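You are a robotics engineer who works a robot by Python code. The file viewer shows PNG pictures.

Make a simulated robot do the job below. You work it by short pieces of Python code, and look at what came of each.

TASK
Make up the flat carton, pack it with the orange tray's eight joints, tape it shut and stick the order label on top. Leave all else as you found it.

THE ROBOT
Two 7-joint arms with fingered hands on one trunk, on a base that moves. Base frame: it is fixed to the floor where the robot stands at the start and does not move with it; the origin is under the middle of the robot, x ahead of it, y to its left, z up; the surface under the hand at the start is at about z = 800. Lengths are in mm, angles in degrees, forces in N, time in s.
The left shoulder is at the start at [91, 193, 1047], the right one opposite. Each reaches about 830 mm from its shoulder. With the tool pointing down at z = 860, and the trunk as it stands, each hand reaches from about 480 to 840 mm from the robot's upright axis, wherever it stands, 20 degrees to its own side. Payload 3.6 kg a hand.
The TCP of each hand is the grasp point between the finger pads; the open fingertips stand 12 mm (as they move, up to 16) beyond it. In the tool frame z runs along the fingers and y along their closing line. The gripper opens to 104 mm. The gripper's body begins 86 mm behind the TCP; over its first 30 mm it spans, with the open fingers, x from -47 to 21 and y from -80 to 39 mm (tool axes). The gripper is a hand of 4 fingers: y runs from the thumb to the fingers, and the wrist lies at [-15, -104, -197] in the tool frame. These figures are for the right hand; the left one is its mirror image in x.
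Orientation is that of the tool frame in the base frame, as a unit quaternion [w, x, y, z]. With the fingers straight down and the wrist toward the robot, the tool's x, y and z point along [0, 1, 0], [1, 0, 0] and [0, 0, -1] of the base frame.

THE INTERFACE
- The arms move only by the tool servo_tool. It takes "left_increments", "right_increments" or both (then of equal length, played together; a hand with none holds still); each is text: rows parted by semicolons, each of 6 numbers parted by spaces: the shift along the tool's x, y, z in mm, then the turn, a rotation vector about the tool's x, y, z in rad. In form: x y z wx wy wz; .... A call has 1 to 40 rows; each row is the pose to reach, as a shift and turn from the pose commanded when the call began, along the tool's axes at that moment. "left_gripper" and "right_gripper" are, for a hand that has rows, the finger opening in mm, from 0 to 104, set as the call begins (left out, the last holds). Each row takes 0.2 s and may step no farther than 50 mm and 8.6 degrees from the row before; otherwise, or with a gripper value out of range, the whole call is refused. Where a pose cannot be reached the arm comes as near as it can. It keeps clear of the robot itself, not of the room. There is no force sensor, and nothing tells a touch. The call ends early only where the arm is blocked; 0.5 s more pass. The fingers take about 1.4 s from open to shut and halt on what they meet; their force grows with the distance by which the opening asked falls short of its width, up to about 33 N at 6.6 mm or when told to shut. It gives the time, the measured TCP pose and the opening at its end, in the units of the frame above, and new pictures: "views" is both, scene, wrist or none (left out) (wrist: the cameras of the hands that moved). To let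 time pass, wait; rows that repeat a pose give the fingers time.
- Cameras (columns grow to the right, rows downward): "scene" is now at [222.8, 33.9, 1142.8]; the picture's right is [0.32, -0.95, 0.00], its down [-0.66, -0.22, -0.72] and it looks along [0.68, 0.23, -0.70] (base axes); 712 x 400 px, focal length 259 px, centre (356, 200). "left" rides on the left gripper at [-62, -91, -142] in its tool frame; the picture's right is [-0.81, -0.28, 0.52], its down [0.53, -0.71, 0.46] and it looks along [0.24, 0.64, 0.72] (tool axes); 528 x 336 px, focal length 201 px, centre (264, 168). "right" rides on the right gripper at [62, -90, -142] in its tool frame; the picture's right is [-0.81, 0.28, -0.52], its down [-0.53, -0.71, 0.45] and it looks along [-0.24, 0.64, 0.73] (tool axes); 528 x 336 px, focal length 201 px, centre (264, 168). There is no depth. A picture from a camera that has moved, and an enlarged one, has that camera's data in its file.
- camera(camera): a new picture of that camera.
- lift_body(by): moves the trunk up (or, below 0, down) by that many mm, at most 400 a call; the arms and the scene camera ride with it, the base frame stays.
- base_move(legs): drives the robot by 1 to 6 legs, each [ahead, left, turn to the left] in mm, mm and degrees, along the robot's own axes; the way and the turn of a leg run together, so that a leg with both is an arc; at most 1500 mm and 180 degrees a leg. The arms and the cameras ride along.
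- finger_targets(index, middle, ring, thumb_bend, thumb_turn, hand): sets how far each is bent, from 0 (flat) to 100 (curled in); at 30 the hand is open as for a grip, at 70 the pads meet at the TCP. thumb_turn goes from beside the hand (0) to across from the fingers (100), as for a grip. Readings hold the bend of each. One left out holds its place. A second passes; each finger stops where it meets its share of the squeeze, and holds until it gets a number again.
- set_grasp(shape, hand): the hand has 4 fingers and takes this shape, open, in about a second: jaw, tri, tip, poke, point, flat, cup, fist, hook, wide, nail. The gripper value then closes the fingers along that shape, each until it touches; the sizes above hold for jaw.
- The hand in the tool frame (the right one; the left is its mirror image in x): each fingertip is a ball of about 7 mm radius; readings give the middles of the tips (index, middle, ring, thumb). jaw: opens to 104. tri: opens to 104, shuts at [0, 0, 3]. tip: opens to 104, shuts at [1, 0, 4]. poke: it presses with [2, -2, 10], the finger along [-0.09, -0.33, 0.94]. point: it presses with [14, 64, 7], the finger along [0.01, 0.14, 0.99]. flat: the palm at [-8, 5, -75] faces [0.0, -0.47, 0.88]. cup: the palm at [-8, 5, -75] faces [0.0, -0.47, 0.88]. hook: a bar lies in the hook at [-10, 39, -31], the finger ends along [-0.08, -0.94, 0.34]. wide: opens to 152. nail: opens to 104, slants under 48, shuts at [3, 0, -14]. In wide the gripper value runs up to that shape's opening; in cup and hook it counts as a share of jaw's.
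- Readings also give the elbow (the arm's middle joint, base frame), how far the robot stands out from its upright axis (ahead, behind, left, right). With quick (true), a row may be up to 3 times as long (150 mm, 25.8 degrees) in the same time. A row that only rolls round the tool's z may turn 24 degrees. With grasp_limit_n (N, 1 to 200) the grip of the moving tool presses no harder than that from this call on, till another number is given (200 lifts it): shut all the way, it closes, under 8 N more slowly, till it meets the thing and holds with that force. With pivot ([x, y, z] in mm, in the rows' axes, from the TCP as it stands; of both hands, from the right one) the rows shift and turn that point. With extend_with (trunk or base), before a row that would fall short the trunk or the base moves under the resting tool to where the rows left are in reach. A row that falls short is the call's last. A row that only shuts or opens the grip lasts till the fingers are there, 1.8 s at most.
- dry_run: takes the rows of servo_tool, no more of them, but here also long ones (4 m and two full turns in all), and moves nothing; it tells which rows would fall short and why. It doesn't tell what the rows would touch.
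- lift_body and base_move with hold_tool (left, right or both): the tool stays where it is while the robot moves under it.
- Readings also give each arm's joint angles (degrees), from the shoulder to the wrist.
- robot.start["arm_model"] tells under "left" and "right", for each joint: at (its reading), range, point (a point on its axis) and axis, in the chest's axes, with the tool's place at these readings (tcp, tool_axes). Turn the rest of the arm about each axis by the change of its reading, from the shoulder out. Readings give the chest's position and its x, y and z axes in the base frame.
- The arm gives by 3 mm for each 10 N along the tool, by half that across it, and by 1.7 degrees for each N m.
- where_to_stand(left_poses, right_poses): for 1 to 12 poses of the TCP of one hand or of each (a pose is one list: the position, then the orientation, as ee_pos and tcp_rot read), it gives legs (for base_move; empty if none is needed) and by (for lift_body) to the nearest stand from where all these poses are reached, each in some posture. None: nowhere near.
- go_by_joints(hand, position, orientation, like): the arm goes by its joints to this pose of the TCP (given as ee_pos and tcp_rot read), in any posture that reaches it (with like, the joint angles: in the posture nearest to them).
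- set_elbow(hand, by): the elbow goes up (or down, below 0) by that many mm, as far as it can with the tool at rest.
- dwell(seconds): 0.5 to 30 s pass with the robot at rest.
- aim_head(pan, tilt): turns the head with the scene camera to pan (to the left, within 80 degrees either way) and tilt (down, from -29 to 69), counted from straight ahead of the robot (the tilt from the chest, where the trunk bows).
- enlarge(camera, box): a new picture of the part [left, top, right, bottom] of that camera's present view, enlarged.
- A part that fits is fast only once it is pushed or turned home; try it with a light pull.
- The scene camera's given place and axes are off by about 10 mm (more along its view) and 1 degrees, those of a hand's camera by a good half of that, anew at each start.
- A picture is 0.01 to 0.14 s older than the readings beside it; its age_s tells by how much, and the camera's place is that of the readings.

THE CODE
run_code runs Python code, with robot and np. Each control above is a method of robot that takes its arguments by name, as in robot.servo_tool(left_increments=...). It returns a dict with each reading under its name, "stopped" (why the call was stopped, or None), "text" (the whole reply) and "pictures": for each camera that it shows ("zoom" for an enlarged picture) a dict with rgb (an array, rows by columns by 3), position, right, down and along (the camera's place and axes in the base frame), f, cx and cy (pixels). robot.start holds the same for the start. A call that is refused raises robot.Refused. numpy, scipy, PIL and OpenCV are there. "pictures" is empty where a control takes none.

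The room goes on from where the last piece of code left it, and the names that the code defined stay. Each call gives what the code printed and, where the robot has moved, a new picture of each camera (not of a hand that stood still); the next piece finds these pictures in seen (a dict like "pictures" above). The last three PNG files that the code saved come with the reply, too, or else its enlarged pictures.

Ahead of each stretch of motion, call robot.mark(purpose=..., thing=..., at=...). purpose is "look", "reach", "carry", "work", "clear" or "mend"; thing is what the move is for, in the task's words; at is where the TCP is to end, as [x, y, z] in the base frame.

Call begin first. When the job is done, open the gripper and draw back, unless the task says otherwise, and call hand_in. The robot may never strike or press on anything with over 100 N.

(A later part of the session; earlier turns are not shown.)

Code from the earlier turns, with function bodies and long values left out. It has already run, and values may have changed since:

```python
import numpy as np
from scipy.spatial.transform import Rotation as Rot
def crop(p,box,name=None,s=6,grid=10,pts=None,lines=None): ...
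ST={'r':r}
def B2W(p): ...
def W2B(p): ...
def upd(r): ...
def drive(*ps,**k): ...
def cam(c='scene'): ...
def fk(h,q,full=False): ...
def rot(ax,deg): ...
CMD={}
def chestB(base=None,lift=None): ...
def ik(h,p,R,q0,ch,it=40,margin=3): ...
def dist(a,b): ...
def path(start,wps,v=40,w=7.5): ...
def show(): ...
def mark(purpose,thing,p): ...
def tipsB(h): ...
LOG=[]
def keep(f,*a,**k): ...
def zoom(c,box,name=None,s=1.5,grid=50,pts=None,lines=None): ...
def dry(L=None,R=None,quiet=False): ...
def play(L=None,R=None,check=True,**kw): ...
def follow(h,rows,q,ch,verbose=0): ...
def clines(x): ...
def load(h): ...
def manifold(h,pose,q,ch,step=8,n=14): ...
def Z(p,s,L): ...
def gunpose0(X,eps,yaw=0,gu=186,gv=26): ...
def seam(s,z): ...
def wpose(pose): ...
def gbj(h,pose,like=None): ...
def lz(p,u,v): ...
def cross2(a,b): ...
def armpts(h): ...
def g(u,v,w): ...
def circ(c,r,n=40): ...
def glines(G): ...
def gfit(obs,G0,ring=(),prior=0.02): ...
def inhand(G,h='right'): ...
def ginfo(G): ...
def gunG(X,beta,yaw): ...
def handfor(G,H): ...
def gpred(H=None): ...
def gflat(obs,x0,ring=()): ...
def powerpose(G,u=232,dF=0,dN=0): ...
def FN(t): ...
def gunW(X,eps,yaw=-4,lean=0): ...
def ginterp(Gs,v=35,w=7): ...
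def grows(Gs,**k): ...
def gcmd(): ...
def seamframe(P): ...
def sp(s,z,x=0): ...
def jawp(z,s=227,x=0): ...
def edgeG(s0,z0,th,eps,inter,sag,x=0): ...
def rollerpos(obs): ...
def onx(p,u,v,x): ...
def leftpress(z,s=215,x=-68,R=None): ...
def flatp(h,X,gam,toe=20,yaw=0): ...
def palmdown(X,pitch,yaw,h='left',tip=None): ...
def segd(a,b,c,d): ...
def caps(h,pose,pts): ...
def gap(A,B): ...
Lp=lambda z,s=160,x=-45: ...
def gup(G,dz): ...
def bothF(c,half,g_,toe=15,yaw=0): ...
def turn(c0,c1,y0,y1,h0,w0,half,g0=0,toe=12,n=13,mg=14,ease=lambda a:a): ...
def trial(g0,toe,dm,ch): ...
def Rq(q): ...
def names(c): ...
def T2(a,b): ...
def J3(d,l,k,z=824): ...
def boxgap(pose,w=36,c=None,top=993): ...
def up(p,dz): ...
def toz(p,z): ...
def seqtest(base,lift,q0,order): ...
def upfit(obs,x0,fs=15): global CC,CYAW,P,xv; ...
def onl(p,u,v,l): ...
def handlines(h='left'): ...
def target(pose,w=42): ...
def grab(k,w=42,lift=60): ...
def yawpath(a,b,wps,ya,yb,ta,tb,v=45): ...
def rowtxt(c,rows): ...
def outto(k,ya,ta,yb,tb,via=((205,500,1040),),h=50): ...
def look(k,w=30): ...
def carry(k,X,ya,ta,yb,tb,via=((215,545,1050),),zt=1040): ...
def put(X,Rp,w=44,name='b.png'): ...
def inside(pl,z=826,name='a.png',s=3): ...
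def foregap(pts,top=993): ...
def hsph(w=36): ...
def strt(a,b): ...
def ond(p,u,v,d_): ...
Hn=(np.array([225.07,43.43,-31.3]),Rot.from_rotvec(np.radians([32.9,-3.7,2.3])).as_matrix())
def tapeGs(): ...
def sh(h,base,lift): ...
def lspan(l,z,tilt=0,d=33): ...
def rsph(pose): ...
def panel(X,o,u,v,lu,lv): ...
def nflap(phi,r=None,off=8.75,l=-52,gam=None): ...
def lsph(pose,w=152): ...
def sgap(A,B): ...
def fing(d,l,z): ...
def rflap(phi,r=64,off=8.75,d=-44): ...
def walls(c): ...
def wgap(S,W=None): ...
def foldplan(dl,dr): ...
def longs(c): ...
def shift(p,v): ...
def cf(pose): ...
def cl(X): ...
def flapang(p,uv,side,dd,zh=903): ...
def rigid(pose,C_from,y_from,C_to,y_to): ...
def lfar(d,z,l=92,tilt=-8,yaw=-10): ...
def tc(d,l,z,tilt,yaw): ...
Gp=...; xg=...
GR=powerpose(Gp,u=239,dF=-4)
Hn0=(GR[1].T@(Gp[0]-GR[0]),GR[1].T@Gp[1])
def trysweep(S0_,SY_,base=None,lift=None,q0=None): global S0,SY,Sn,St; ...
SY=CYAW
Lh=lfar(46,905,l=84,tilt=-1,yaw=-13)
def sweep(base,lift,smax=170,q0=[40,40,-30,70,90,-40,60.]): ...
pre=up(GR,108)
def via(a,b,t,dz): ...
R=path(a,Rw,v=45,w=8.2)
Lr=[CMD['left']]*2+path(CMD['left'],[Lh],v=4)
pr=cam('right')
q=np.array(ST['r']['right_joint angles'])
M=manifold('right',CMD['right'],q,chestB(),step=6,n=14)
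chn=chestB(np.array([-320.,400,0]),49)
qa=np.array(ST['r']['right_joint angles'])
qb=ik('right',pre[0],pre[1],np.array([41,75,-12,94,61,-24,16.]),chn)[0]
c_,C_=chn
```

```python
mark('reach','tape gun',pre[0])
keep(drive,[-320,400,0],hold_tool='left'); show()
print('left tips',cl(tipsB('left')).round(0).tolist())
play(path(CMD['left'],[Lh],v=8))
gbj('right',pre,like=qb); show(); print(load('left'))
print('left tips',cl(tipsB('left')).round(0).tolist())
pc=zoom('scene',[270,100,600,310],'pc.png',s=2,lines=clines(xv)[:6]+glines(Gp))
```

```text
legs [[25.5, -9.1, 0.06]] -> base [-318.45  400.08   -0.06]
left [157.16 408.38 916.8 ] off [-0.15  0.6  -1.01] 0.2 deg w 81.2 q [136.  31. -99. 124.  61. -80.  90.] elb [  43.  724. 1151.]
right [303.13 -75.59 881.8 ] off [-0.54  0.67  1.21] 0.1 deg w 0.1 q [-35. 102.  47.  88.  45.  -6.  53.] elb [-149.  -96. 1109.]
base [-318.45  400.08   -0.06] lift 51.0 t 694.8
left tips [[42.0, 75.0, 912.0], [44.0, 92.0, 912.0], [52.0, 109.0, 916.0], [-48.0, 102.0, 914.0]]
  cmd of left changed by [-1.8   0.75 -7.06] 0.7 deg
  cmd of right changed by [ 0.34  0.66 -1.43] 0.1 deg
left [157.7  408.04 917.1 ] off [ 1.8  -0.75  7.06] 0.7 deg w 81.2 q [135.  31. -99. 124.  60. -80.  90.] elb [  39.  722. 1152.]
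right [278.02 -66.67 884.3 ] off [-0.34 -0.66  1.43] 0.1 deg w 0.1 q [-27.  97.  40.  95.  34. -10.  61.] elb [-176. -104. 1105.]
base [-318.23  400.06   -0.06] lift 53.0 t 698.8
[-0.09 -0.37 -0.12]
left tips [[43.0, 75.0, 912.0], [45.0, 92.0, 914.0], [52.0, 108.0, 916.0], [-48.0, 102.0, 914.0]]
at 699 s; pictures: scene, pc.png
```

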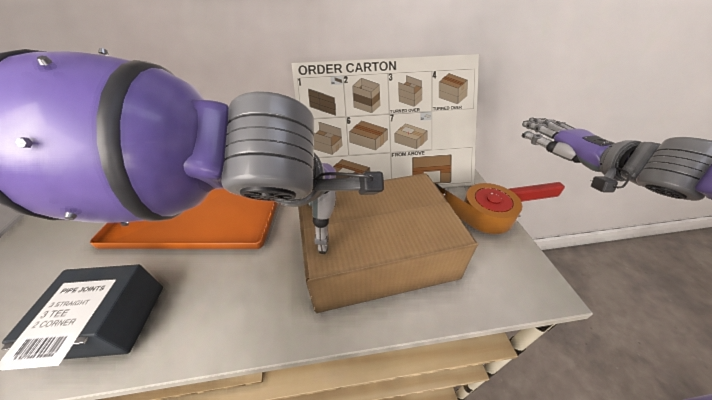

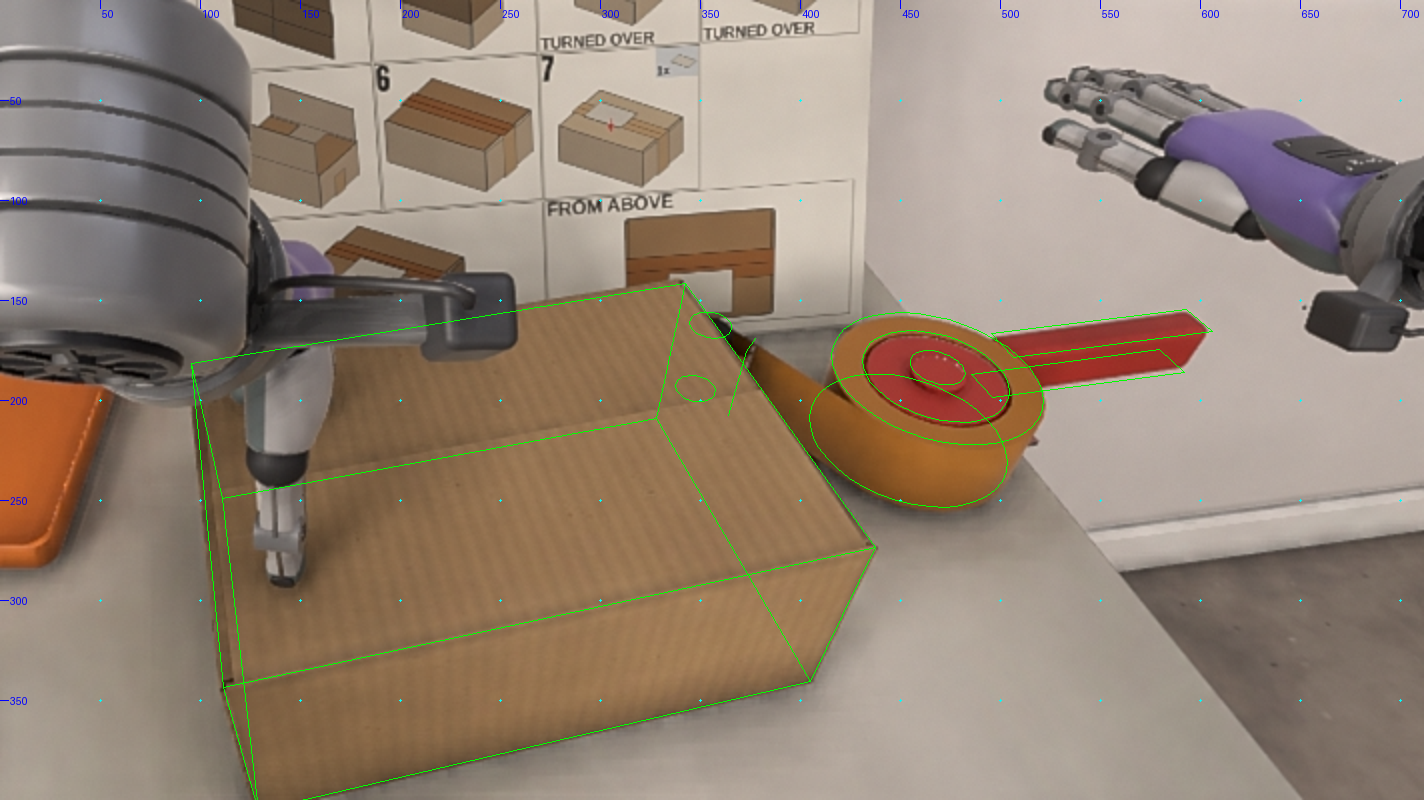

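```python
print(LOG[-1][:200]); print(ST['r']['text'][:1800])
q=np.array(ST['r']['right_joint angles'])
for pose in [CMD['right'],GR]:
    q1=ik('right',pose[0],pose[1],q,chestB())[0]
    M=manifold('right',pose,q1,chestB(),step=8,n=12)
    for qq,pp in M[::2]: print(qq.round(0),pp[3].round(0))
    print()
```

```text
time_s: 695.4
left_ee_pos: [594.8, -241.9, 916.2]
left_tcp_rot: [-0.005, 0.857, 0.516, -0.004]
left_grip_width: 81.2
left_shape: wide
left_bend: [39.0, 41.0, 38.0, 38.0, 99.0]
left_fingertips: [[-6.3,
time_s: 698.8
left_ee_pos: [595.1, -242.3, 917.1]
left_tcp_rot: [-0.002, 0.858, 0.514, -0.002]
left_grip_width: 81.2
left_shape: wide
left_bend: [39.0, 41.0, 38.0, 38.0, 99.0]
left_fingertips: [[-6.3, 47.0, 4.5], [11.3, 44.8, 2.9], [28.3, 48.5, 0.3], [-0.1, -47.5, 2.9]]
left_joint angles: [135.1, 30.6, -99.3, 124.4, 60.1, -79.8, 90.4]
left_elbow: [590.3, 93.5, 1151.6]
right_ee_pos: [547.5, -729.7, 884.3]
right_tcp_rot: [0.198, 0.789, 0.564, 0.142]
right_grip_width: 0.1
right_shape: flat
right_bend: [0.0, 0.0, 0.0, 70.0, 0.0]
right_fingertips: [[12.2, 96.5, -24.5], [-11.4, 105.9, -19.2], [-32.5, 98.3, -24.7], [41.2, 56.7, -47.5]]
right_joint angles: [-27.2, 96.6, 40.5, 95.1, 34.4, -9.7, 60.8]
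right_elbow: [107.7, -610.8, 1105.0]
trunk travel left (down, up): [-328.0, 208.0]
robot x, y, heading: [144.6, -88.6, -20.0]
stands out: [691.0, 279.0, 390.0, 591.0]
chest position: [205.0, -111.8, 1107.4]
chest axes: [[0.7907, -0.2855, -0.5415], [0.3397, 0.9405, 0.0001], [0.5093, -0.184, 0.8407]]
head pan, tilt: [-8.0, 42.0]
[-140.  108.  174.   95.   62.  -29.   12.] [-196.  -89. 1001.]
[-128.   99.  153.   95.   59.  -20.   24.] [-193. -100. 1047.]
[-109.   96.  130.   95.   55.  -16.   32.] [-189. -102. 1066.]
[-88.  95. 107.  95.  52. -14.  37.] [-187. -103. 1077.]
[-66.  95.  84.  95.  48. -13.  42.] [-185. -103. 1085.]
[-45.  95.  61.  95.  44. -11.  49.] [-182. -102. 1094.]
[-27.  97.  40.  95.  35. -10.  61.] [-179. -102. 1105.]
[-15.  99.  25.  95.  19.  -8.  79.] [-173. -100. 1119.]
[ -9. 102.  17.  95.  -1.  -8. 102.] [-168.  -97. 1132.]
[ -6. 105.  11.  95. -21.  -8. 125.] [-161.  -94. 1145.]
[ -4. 109.   5.  95. -41. -11. 149.] [-151.  -88. 1162.]
[ -4. 117.  -3.  95. -57. -17. 173.] [-130.  -73. 1192.]
[ -8. 131. -15.  95. -61. -31. 193.] [ -84.  -33. 1230.]

[-124.  106.  136.   85.   27.   -7.   51.] [-176.  -88. 1007.]
[-117.  105.  126.   85.    8.   -6.   73.] [-171.  -90. 1018.]
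[-109.  103.  116.   85.  -11.   -6.   95.] [-166.  -91. 1027.]
[-99. 103. 104.  85. -29.  -7. 116.] [-161.  -92. 1038.]
[-85. 102.  87.  85. -44.  -9. 134.] [-154.  -92. 1050.]
[-69. 103.  66.  85. -54. -12. 148.] [-144.  -92. 1066.]
[-52. 106.  44.  85. -60. -17. 160.] [-129.  -88. 1086.]
[-38. 114.  21.  85. -62. -25. 173.] [-101.  -75. 1115.]
[-33. 127.   1.  85. -59. -38. 187.] [ -53.  -43. 1146.]
[-36. 143. -16.  85. -51. -52. 201.] [   1.   12. 1157.]
[-44. 158. -32.  85. -40. -65. 215.] [  45.   75. 1137.]
[-55. 171. -48.  85. -28. -75. 230.] [  68.  133. 1090.]
[-68. 179. -65.  85. -14. -81. 246.] [  67.  175. 1027.]
at 699 s; pictures: none, as the robot has not moved
```

```python
for dv in ([-50,0,10],[-75,0,15]):
    rows=path(CMD['right'],[shift(pre,dv)],v=15)
    out=follow('right',rows,q,chestB()); q1=out[-1][0]; print(dv,q1.round(0),out[-1][3][3].round(0),'cam',rsph(rows[-1])[-1][0].round(0))
    M=manifold('right',rows[-1],q1,chestB(),step=8,n=10)
    for qq,pp in M[::2]: print('   ',qq.round(0),pp[3].round(0))
```

```text
[-50, 0, 10] [-15.  82.  38. 105.  56. -19.  29.] [-242. -105. 1061.] cam [ 72.  -4. 979.]
    [ 62.  13.  49. 105.  35. -89. -41.] [-75. 115. 844.]
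    [ 49.  26.  38. 105.  47. -76. -26.] [-141.   52.  841.]
    [ 36.  42.  29. 105.  56. -60. -12.] [-199.  -14.  877.]
    [ 23.  59.  23. 105.  61. -42.   2.] [-236.  -68.  945.]
    [  7.  74.  24. 105.  61. -27.  16.] [-246.  -97. 1019.]
    [-15.  82.  38. 105.  56. -19.  29.] [-242. -105. 1061.]
    [-38.  84.  58. 105.  51. -16.  36.] [-238. -107. 1080.]
    [-61.  85.  79. 105.  47. -14.  43.] [-236. -107. 1091.]
    [-84.  85. 100. 105.  42. -13.  49.] [-233. -107. 1100.]
    [-106.   84.  120.  105.   36.  -11.   58.] [-230. -107. 1110.]
    [-125.   83.  137.  105.   24.  -10.   72.] [-225. -106. 1123.]
[-75, 0, 15] [-16.  75.  44. 110.  61. -24.  20.] [-270. -100. 1040.] cam [ 47.  -4. 984.]
    [ 66.   8.  56. 110.  31. -97. -47.] [-54. 137. 851.]
    [ 52.  20.  45. 110.  44. -85. -32.] [-124.   81.  833.]
    [ 38.  34.  37. 110.  54. -69. -18.] [-192.   16.  852.]
    [ 23.  50.  31. 110.  61. -52.  -5.] [-244.  -44.  908.]
    [  6.  65.  33. 110.  63. -35.   8.] [-268.  -84.  982.]
    [-16.  75.  44. 110.  61. -24.  20.] [-270. -100. 1040.]
    [-39.  79.  61. 110.  55. -18.  30.] [-266. -105. 1072.]
    [-61.  80.  80. 110.  49. -14.  40.] [-261. -106. 1093.]
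    [-83.  80.  98. 110.  39. -12.  52.] [-257. -106. 1110.]
    [-101.   80.  114.  110.   26.  -10.   68.] [-251. -106. 1126.]
    [-115.   78.  125.  110.    9.   -9.   88.] [-245. -104. 1140.]
at 699 s; pictures: none, as the robot has not moved
```

```python
mark('mend','right arm posture for the tape gun',pre[0])
play(None,path(CMD['right'],[shift(pre,[-58,0,10])],v=25)); show()
ez=W2B(ST['r']['right_elbow'])[2]
if ST['r']['right_joint angles'][1]<88:
    keep(robot.set_elbow,hand='right',by=float(round(985-ez))); show()
    out=follow('right',path(CMD['right'],[pre],v=15),np.array(ST['r']['right_joint angles']),chestB(),verbose=1)
```

```text
left [157.58 408.1  917.2 ] off [ 1.67 -0.69  7.16] 0.5 deg w 81.2 q [135.  31. -99. 124.  60. -80.  90.] elb [  39.  722. 1152.]
right [221.8  -66.39 893.3 ] off [ 1.39 -0.55 -0.07] 0.1 deg w 0.1 q [-17.  80.  41. 107.  57. -20.  27.] elb [-248. -105. 1057.]
base [-318.23  400.06   -0.06] lift 53.0 t 699.9
  cmd of left changed by [-2.02  0.72 -7.13] 0.5 deg
left [157.58 408.1  917.2 ] off [ 2.02 -0.72  7.13] 0.5 deg w 81.2 q [135.  31. -99. 124.  60. -80.  90.] elb [  39.  722. 1152.]
right [219.22 -65.73 892.7 ] off [-1.22  0.18 -0.62] 0.1 deg w 0.1 q [ 10.  69.  26. 107.  62. -32.  10.] elb [-253.  -87.  992.]
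base [-318.23  400.06   -0.06] lift 53.0 t 701.3
   0 [235. -66. 891.] err 0 0 q [ 14.  71.  19. 104.  61. -30.  13.] elb [-239.  -93. 1003.] wr [  50.  -84. 1016.]
   1 [249. -66. 888.] err 0 0 q [ 21.  74.  10. 101.  60. -27.  15.] elb [-225.  -96. 1013.] wr [  64.  -84. 1013.]
   2 [264. -66. 886.] err 0 0 q [ 31.  75.   0.  98.  60. -26.  16.] elb [-210.  -96. 1016.] wr [  79.  -84. 1011.]
   3 [278. -66. 883.] err 0 0 q [ 40.  73.  -7.  95.  61. -27.  13.] elb [-196.  -92. 1007.] wr [  94.  -84. 1008.]
at 701 s; pictures: scene, right
```

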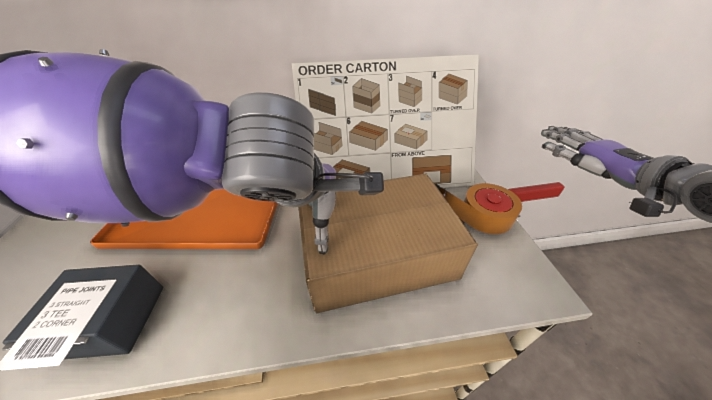

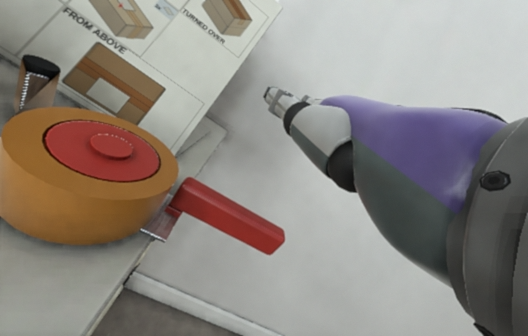

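```python
pr=zoom('right',[0,30,330,270],'r.png',2,lines=glines(Gp))
pg=zoom('scene',[430,160,580,250],'g.png',s=2,lines=glines(Gp))
print(ST['r']['right_bend'],ST['r']['right_fingertips'])
```

```text
[0.0, 0.0, 0.0, 70.0, 0.0] [[12.2, 96.5, -24.5], [-11.4, 105.9, -19.2], [-32.5, 98.3, -24.7], [41.2, 56.7, -47.5]]
at 701 s; pictures: r.png, g.png
```

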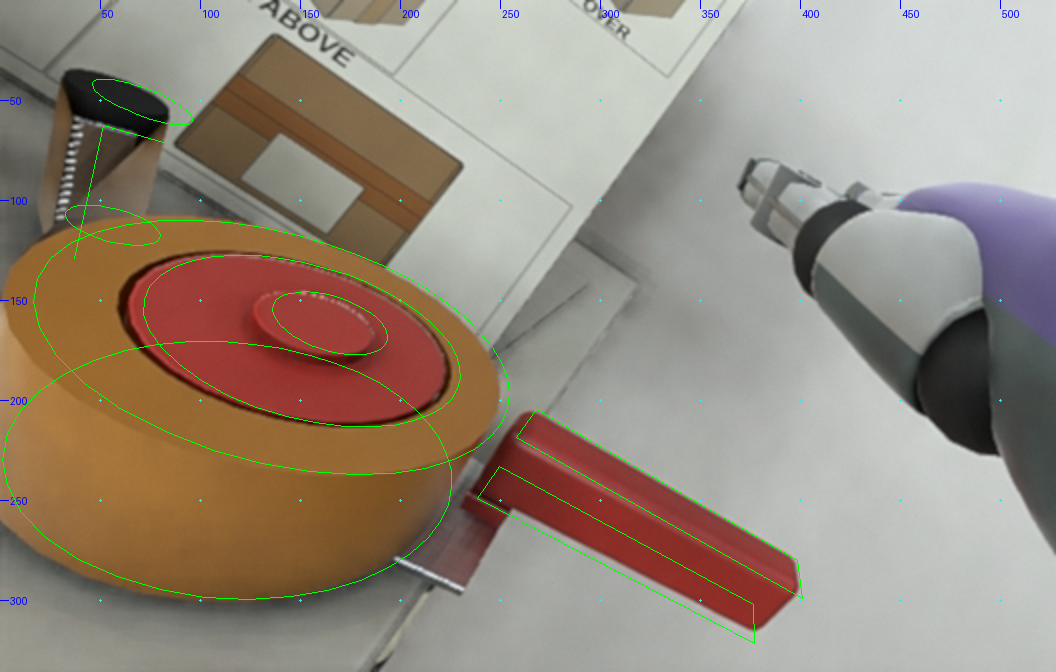

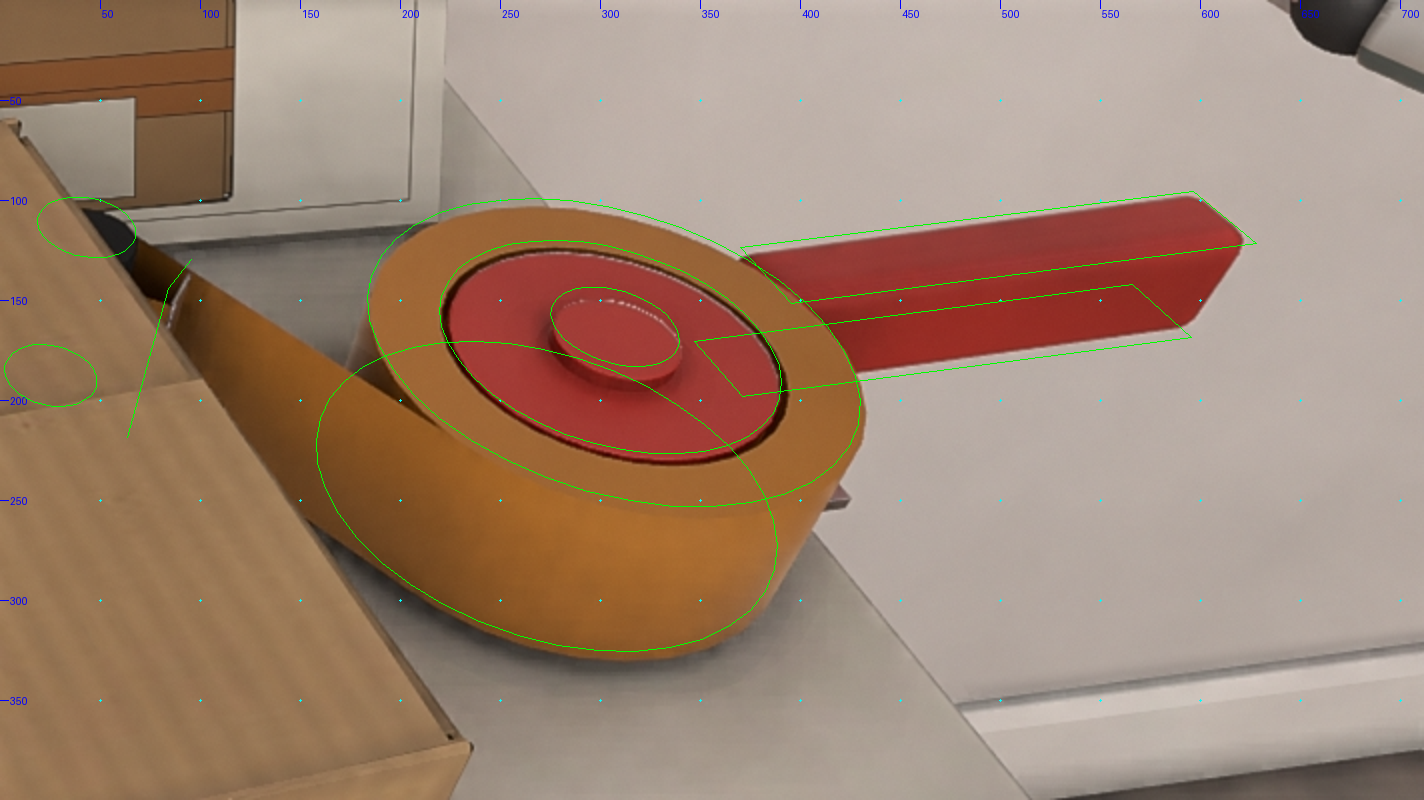

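```python
Gp,xg=gflat(Z(pr,2,[('roller',115,96),('cap',313,323),('bladeT',75,118),('heTL',795,560),('heTR',798,595),('heBR',757,630)])+Z(pg,2,[('cap',617,338),('heTL',1192,197),('heTR',1243,240),('heBR',1192,322)]),xg)
GR=powerpose(Gp,u=239,dF=-4); pre=up(GR,108); print(GR[0])
mark('reach','tape gun',GR[0])
upd(robot.set_grasp(shape='hook',hand='right'))
upd(robot.finger_targets(thumb_turn=100,thumb_bend=18,hand='right')); print(ST['r']['right_bend'])
play(None,path(CMD['right'],[shift(pre,[-15,0,0]),up(GR,80)],v=22)); show()
print(ST['r']['right_bend'],ST['r']['right_fingertips'])
T=tipsB('right'); print('tips in gun frame',(-(T-Gp[0])@Gp[1]).round(0).tolist())
```

```text
[283.2 164.7 -87.8] resid [ 1.  1.  2.  1. -1.  1. -2.  2. -0. -1. -0.  3.  1.  1. -2.  2. -1. -0. -1.  2.]
[276.16 -63.75 775.37]
[59.0, 53.0, 58.0, 22.0, 46.0]
left [157.58 408.1  917.2 ] off [ 2.02 -0.72  7.13] 0.6 deg w 81.3 q [135.  31. -99. 124.  60. -80.  90.] elb [  39.  722. 1152.]
right [274.82 -63.99 855.7 ] off [-1.34 -0.24  0.33] 0.4 deg w 88.8 q [ 38.  70.  -7.  94.  62. -25.   9.] elb [-201.  -87.  991.]
base [-318.23  400.06   -0.06] lift 53.0 t 704.8
[59.0, 53.0, 58.0, 19.0, 96.0] [[7.2, 33.2, -16.6], [-10.0, 38.0, -11.1], [-28.0, 31.1, -16.2], [1.6, -69.4, -1.7]]
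tips in gun frame [[221.0, -4.0, 58.0], [238.0, -11.0, 55.0], [256.0, -3.0, 57.0], [226.0, 79.0, -4.0]]
at 705 s; pictures: scene, right
```

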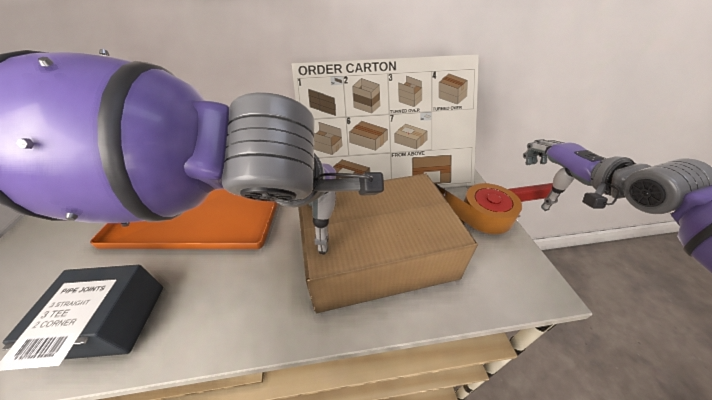

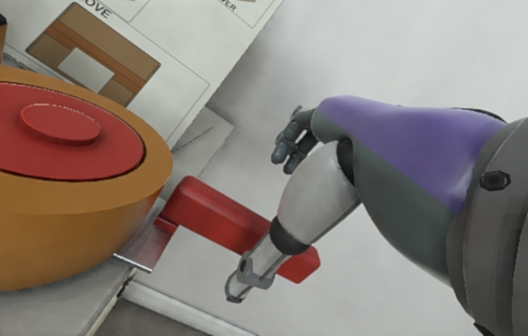

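```python
play(None,path(CMD['right'],[up(GR,20),GR+(10,)],v=30))
upd(robot.finger_targets(index=100,middle=100,ring=100,hand='right')); print(ST['r']['right_bend'])
upd(robot.finger_targets(index=100,middle=100,ring=100,thumb_bend=100,hand='right')); print(ST['r']['right_bend'])
show(); print(load('right'))
T=tipsB('right'); print('tips in gun frame',(-(T-Gp[0])@Gp[1]).round(0).tolist())
pg=zoom('scene',[430,140,610,260],'g.png',s=2,lines=glines(Gp))
pr=cam('right'); crop(pr,(0,0,528,336),'r.png',2,50,None,glines(Gp))
```

```text
[84.0, 82.0, 83.0, 19.0, 98.0]
[92.0, 94.0, 91.0, 81.0, 100.0]
left [157.67 408.14 917.2 ] off [ 2.12 -0.68  7.13] 0.5 deg w 81.3 q [135.  31. -99. 124.  60. -80.  90.] elb [  39.  722. 1152.]
right [275.81 -64.38 776.5 ] off [-0.35 -0.63  1.13] 0.5 deg w 21.9 q [ 39.  63. -14.  85.  63. -16.   0.] elb [-190.  -70.  955.]
base [-318.23  400.06   -0.06] lift 53.0 t 708.7
[-0.11 -0.26 -0.03]
tips in gun frame [[223.0, 44.0, -16.0], [238.0, 48.0, -16.0], [253.0, 49.0, -16.0], [226.0, 11.0, -32.0]]
at 709 s; pictures: scene, right, g.png, r.png
```

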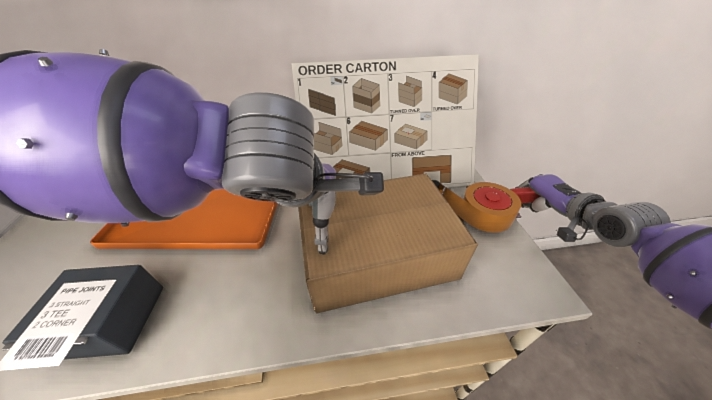

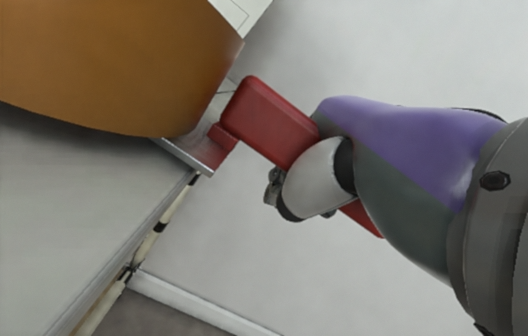

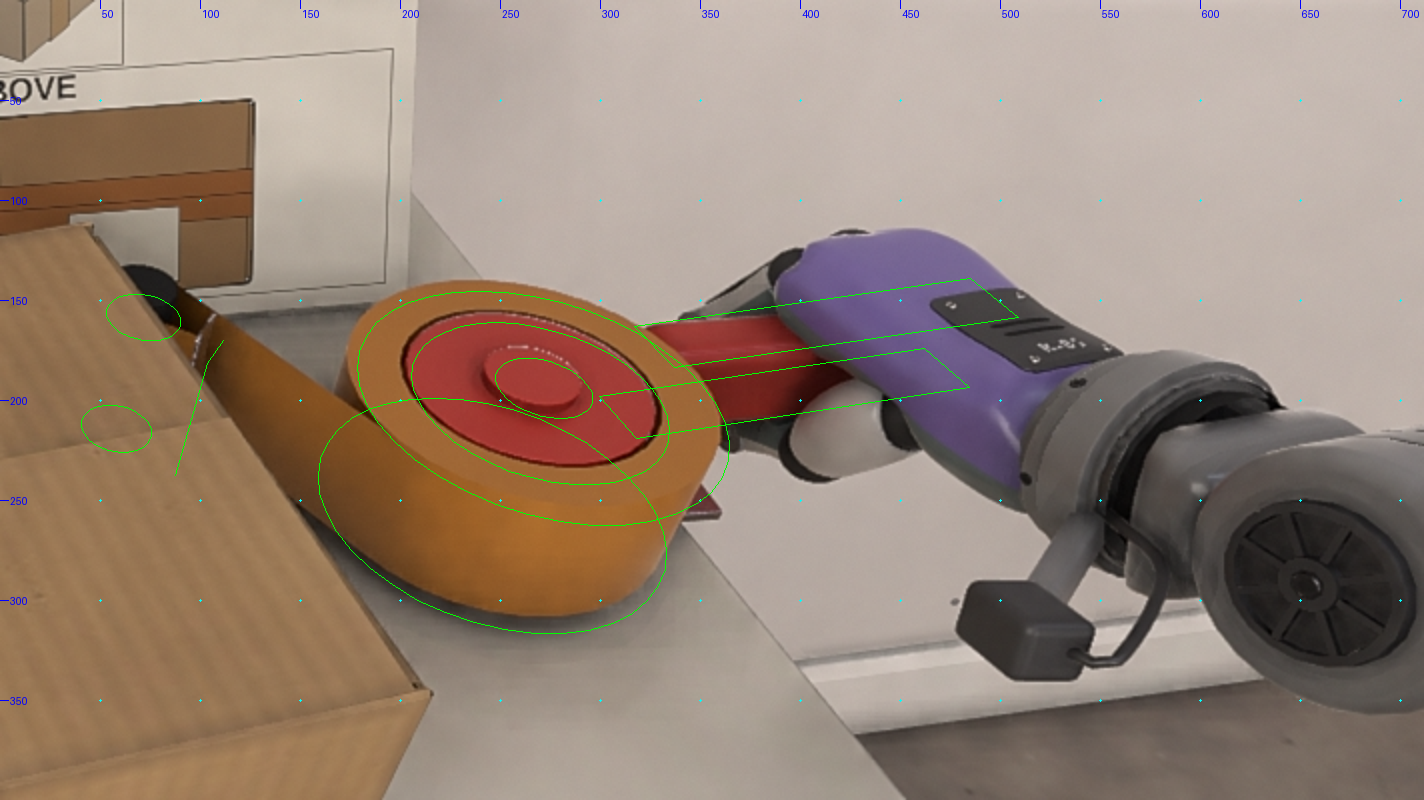

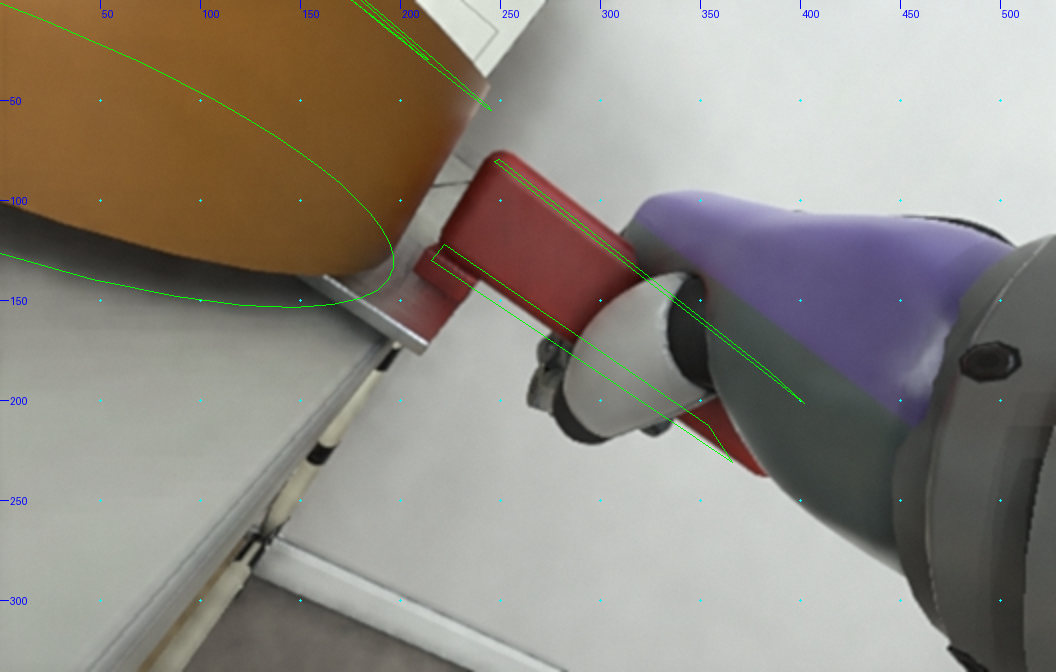

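```python
Hn_old=Hn
Gnow=gfit(Z(pg,2,[('cap',530,378),('roller',140,285),('plate',720,515),('bladeT',195,362)])+Z(pr,2,[('hsTR',497,157),('plate',425,350)]),Gp,prior=0.15)
Hn=ginfo(Gnow); print('old',Hn_old[0].round(1),np.degrees(Rot.from_matrix(Hn_old[1]).as_rotvec()).round(1))
def gclear(G):
    "lowest point of the roll, and nearest approach of gun to the carton"
    pts=[G[0]+G[1]@g(105+54*np.cos(t),61.5+54*np.sin(t),w) for t in np.linspace(0,6.28,24) for w in (-26,26)]+[G[0]+G[1]@g(177,84,-26)]
    ro=[G[0]+G[1]@g(12*np.cos(t),12*np.sin(t),w) for t in np.linspace(0,6.28,16) for w in (-26,26)]+[G[0]+G[1]@g(11,25.5,w) for w in (-26,26)]
    def dd(X): c=cl(X); return np.linalg.norm(np.maximum([abs(c[0])-92,abs(c[1])-132,c[2]-907],0))
    return round(min(p[2] for p in pts)-801),round(min(map(dd,pts))),round(min(map(dd,ro)))
G0=gcmd()
Gs=[G0,(G0[0]+[-6,-6,62],G0[1]),gunW(sp(-45,892),148,SY)]
rows=grows(Gs,v=30); out=follow('right',rows,np.array(ST['r']['right_joint angles']),chestB())
for G,o in zip(ginterp(Gs,v=30),out): print(G[0].round(0),gclear(G),o[0].round(0),'elb',o[3][3].round(0),'wr',o[3][5].round(0))
dry(None,rows)
```

```text
resid [ 1.  0. -1.  4. -1.  0.  0. -5.  1. -0.  0.  0.]
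roller [293.7 163.  829.5] u [-0.01 -1.    0.04] w [-0.07  0.04  1.  ] | in hand [226.3  48.8 -34.7] [24.6 -2.8  2.1]
old [225.1  43.4 -31.3] [32.9 -3.7  2.3]
[292. 161. 850.] (19, 77, 25) [ 38.  66. -12.  88.  63. -18.   3.] elb [-196.  -76.  966.] wr [ 90. -88. 921.]
[290. 159. 870.] (40, 79, 26) [ 37.  68. -10.  90.  63. -20.   5.] elb [-199.  -82.  978.] wr [ 88. -90. 941.]
[288. 157. 891.] (60, 81, 29) [ 36.  70.  -8.  92.  64. -21.   7.] elb [-202.  -87.  991.] wr [ 86. -92. 962.]
[281. 156. 891.] (51, 84, 26) [ 35.  72. -11.  90.  71. -11.  -1.] elb [-204.  -89.  996.] wr [ 81. -98. 948.]
[273. 155. 891.] (43, 86, 25) [ 47.  79. -34.  88.  74.   6.   2.] elb [-195.  -98. 1032.] wr [  78. -106.  934.]
[265. 154. 891.] (36, 89, 25) [ 51.  79. -40.  86.  65.  15.   8.] elb [-191.  -97. 1031.] wr [  76. -113.  920.]
[258. 153. 891.] (30, 91, 24) [ 53.  78. -42.  82.  59.  23.  11.] elb [-187.  -95. 1025.] wr [  76. -120.  908.]
[250. 152. 891.] (25, 93, 24) [ 54.  76. -43.  79.  55.  30.  12.] elb [-183.  -92. 1016.] wr [  78. -128.  896.]
[243. 151. 891.] (22, 96, 24) [ 55.  74. -44.  75.  51.  38.  13.] elb [-178.  -89. 1007.] wr [  81. -135.  886.]
[235. 150. 891.] (20, 98, 24) [ 56.  72. -44.  71.  47.  45.  13.] elb [-172.  -85.  998.] wr [  85. -142.  877.]
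[227. 149. 892.] (19, 101, 25) [ 57.  69. -44.  67.  44.  52.  14.] elb [-164.  -79.  989.] wr [  91. -149.  870.]
[220. 148. 892.] (20, 103, 26) [ 59.  67. -44.  62.  41.  59.  14.] elb [-155.  -74.  981.] wr [  97. -156.  864.]
[212. 147. 892.] (21, 104, 27) [ 61.  65. -44.  58.  38.  66.  14.] elb [-145.  -68.  974.] wr [ 104. -162.  860.]
[205. 146. 892.] (25, 106, 28) [ 64.  62. -44.  53.  35.  73.  14.] elb [-134.  -61.  968.] wr [ 111. -168.  858.]
[197. 145. 892.] (29, 108, 29) [ 66.  60. -43.  48.  32.  81.  14.] elb [-122.  -54.  964.] wr [ 119. -173.  857.]
[190. 144. 892.] (34, 110, 30) [ 69.  57. -42.  43.  30.  88.  14.] elb [-110.  -47.  961.] wr [ 127. -177.  858.]
[182. 143. 892.] (41, 111, 31) [ 72.  55. -42.  38.  27.  95.  14.] elb [-97. -40. 961.] wr [ 135. -181.  861.]
every row is in reach
at 709 s; pictures: scene
```

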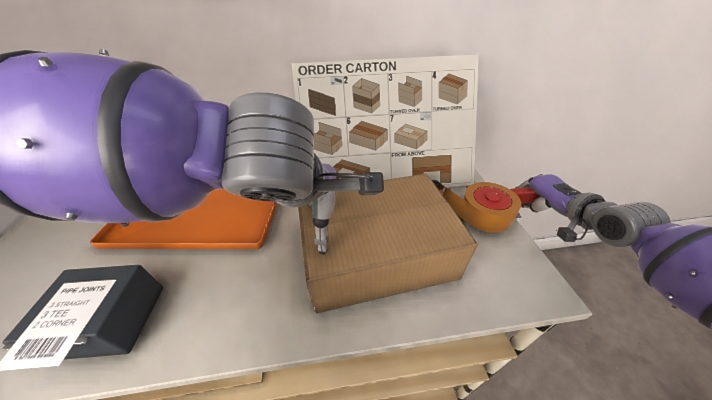

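```python
Gs=[G0,(G0[0]+[-6,-6,85],G0[1]),gunW(sp(-45,902),148,SY)]
rows=grows(Gs,v=32)
mark('carry','tape gun',rows[-1][0])
play(None,rows); show(); print(load('right'),ST['r']['right_bend'])
pg=zoom('scene',[420,130,640,300],'g.png',s=2,lines=glines(gpred())+clines(xv)[:6])
pr=cam('right'); crop(pr,(0,0,528,336),'r.png',2,50,None,glines(gpred()))
pl=zoom('left',[330,0,528,130],'l.png',2,lines=glines(gpred()))
```

```text
left [157.8  408.08 917.1 ] off [ 2.25 -0.74  7.03] 0.4 deg w 81.3 q [135.  31. -99. 124.  60. -80.  90.] elb [  39.  722. 1152.]
right [ 259.35  -53.19 1005.5 ] off [-0.25 -0.47  0.57] 0.2 deg w 21.9 q [ 72.  57. -43.  41.  29.  93.  14.] elb [-103.  -44.  972.]
base [-318.23  400.06   -0.06] lift 53.0 t 713.8
[-0.05  0.03 -0.11] [92.0, 94.0, 91.0, 80.0, 94.0]
at 714 s; pictures: scene, right, g.png, r.png, l.png
```

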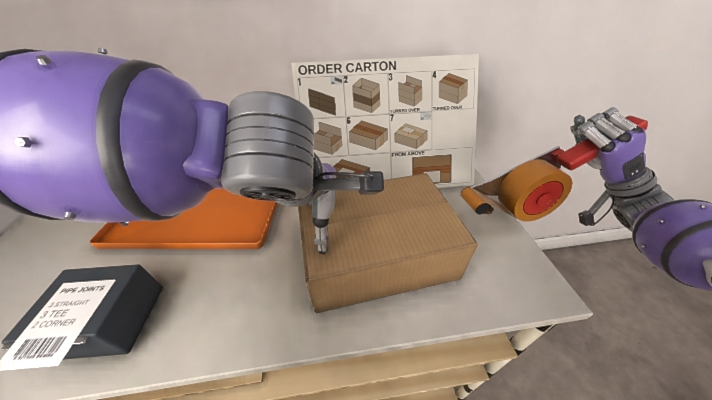

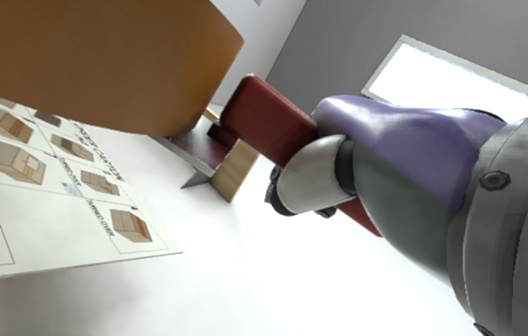

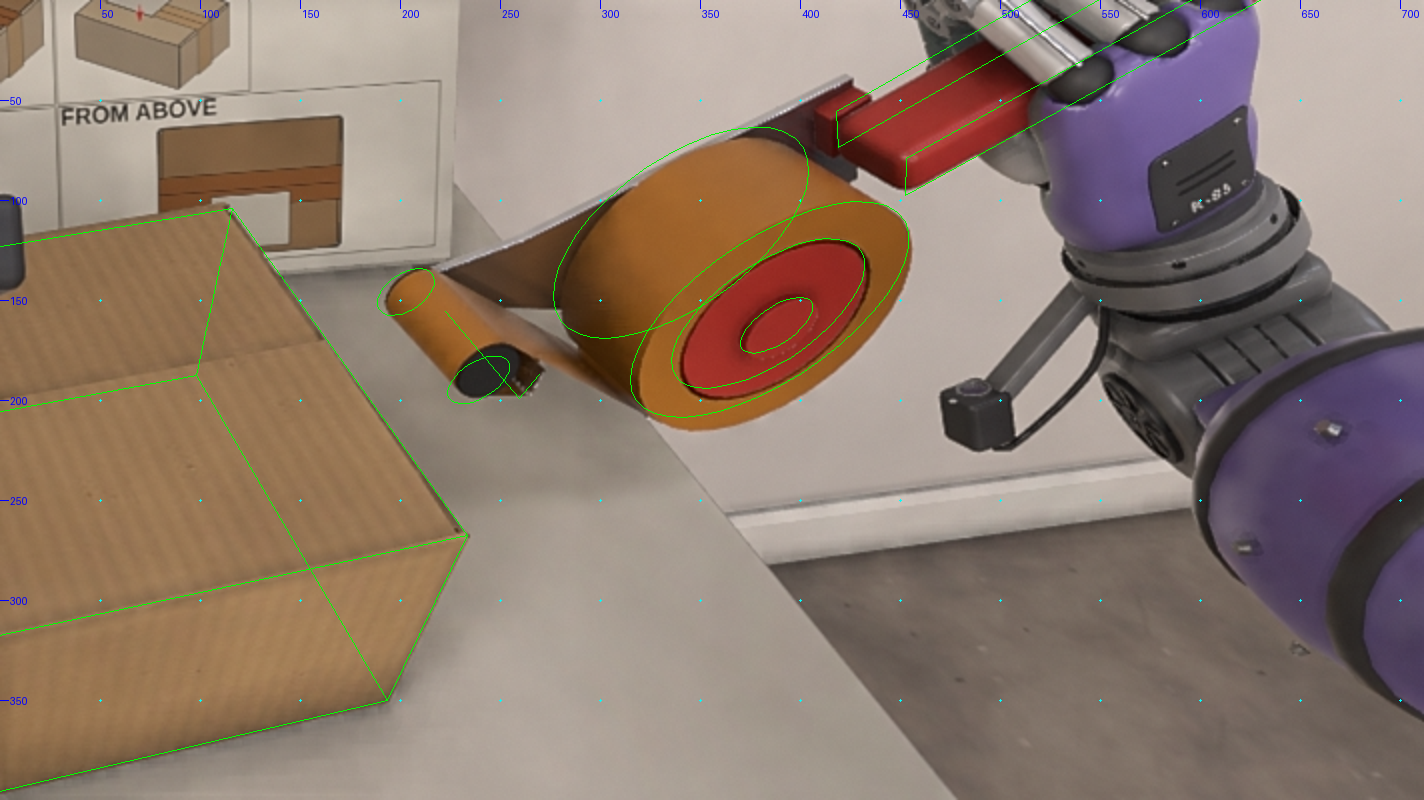

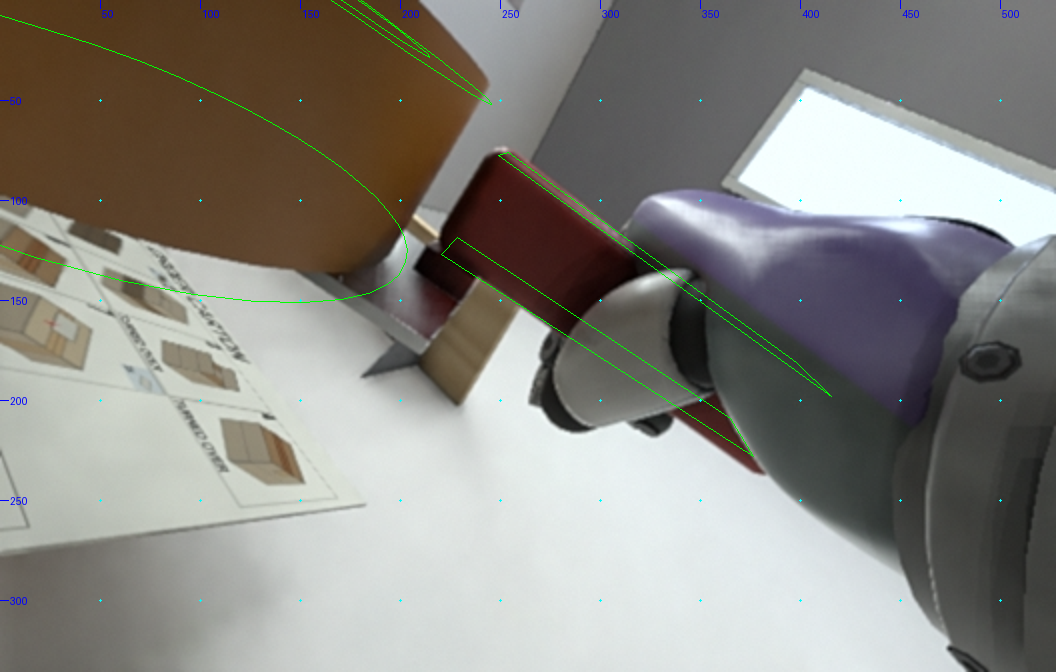

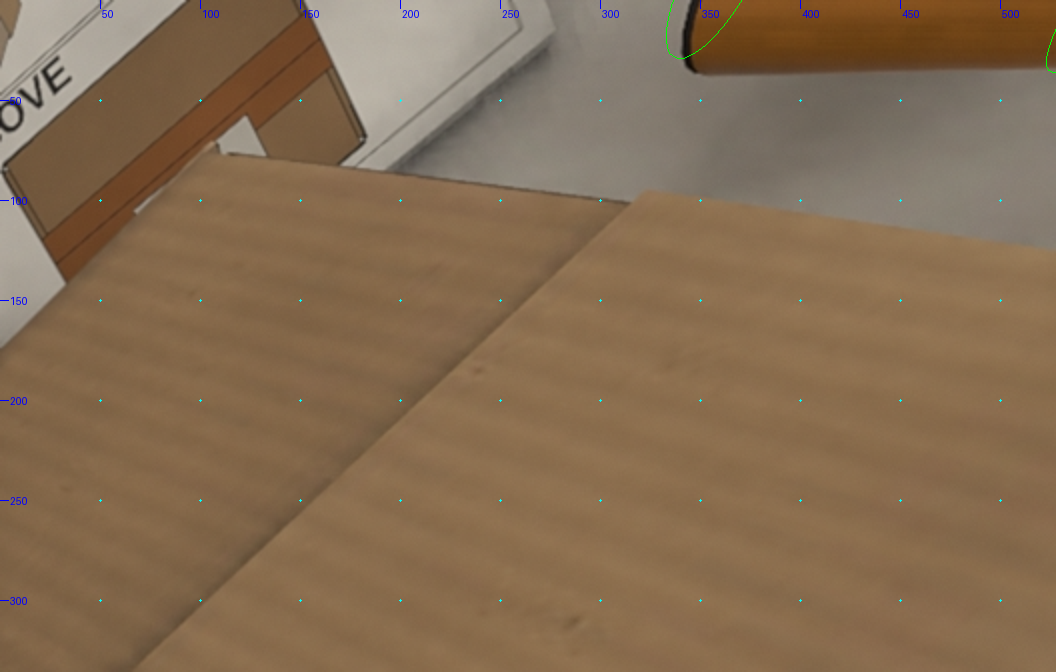

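```python
G=gfit(Z(pg,2,[('roller',487,370),('rollerB',413,290),('cap',781,332),('bladeT',530,393),('hsTR',903,186)])+Z(pr,2,[('hsTR',497,157)]),gpred(),ring=[(pg,u/2,v/2) for u,v in [(682,375),(735,398),(868,268),(830,241),(750,278),(810,357)]],prior=0.1)
H1=ginfo(G); print('pred',gpred()[0].round(1),'in carton frame',cl(G[0]).round(1))
Rl=rot([0,0,1],SY).T@G[1]; print('eps',np.degrees(np.arctan2(-Rl[2,0],-Rl[1,0])).round(1),'axis w',(-Rl[:,2]).round(3))
pz=zoom('scene',[440,170,520,230],'g.png',s=2,lines=glines(G)+[[B2W(sp(0,905)),B2W(sp(0,801))],[B2W(sp(0,906)),B2W(sp(260,906))]])
pl=cam('left'); crop(pl,(200,0,528,200),'l.png',3,50,None,glines(G)+[[B2W(sp(0,906)),B2W(sp(260,906))]]+clines(xv)[:1])
```

```text
resid [ 1.  1. -1. -0.  1. -0. -0.  1.  0.  3.  0.  0. -1.  1. -0. -0. -3. -1.]
roller [175.4 145.1 911.9] u [ 0.11 -0.88  0.47] w [-0.99 -0.09  0.06] | in hand [223.9  60.5 -36.6] [27.2 -1.3  6.8]
pred [182.2 142.3 902.3] in carton frame [  -6.3 -172.   911.9]
eps 152.1 axis w [-1.   -0.01  0.06]
at 714 s; pictures: g.png, l.png
```

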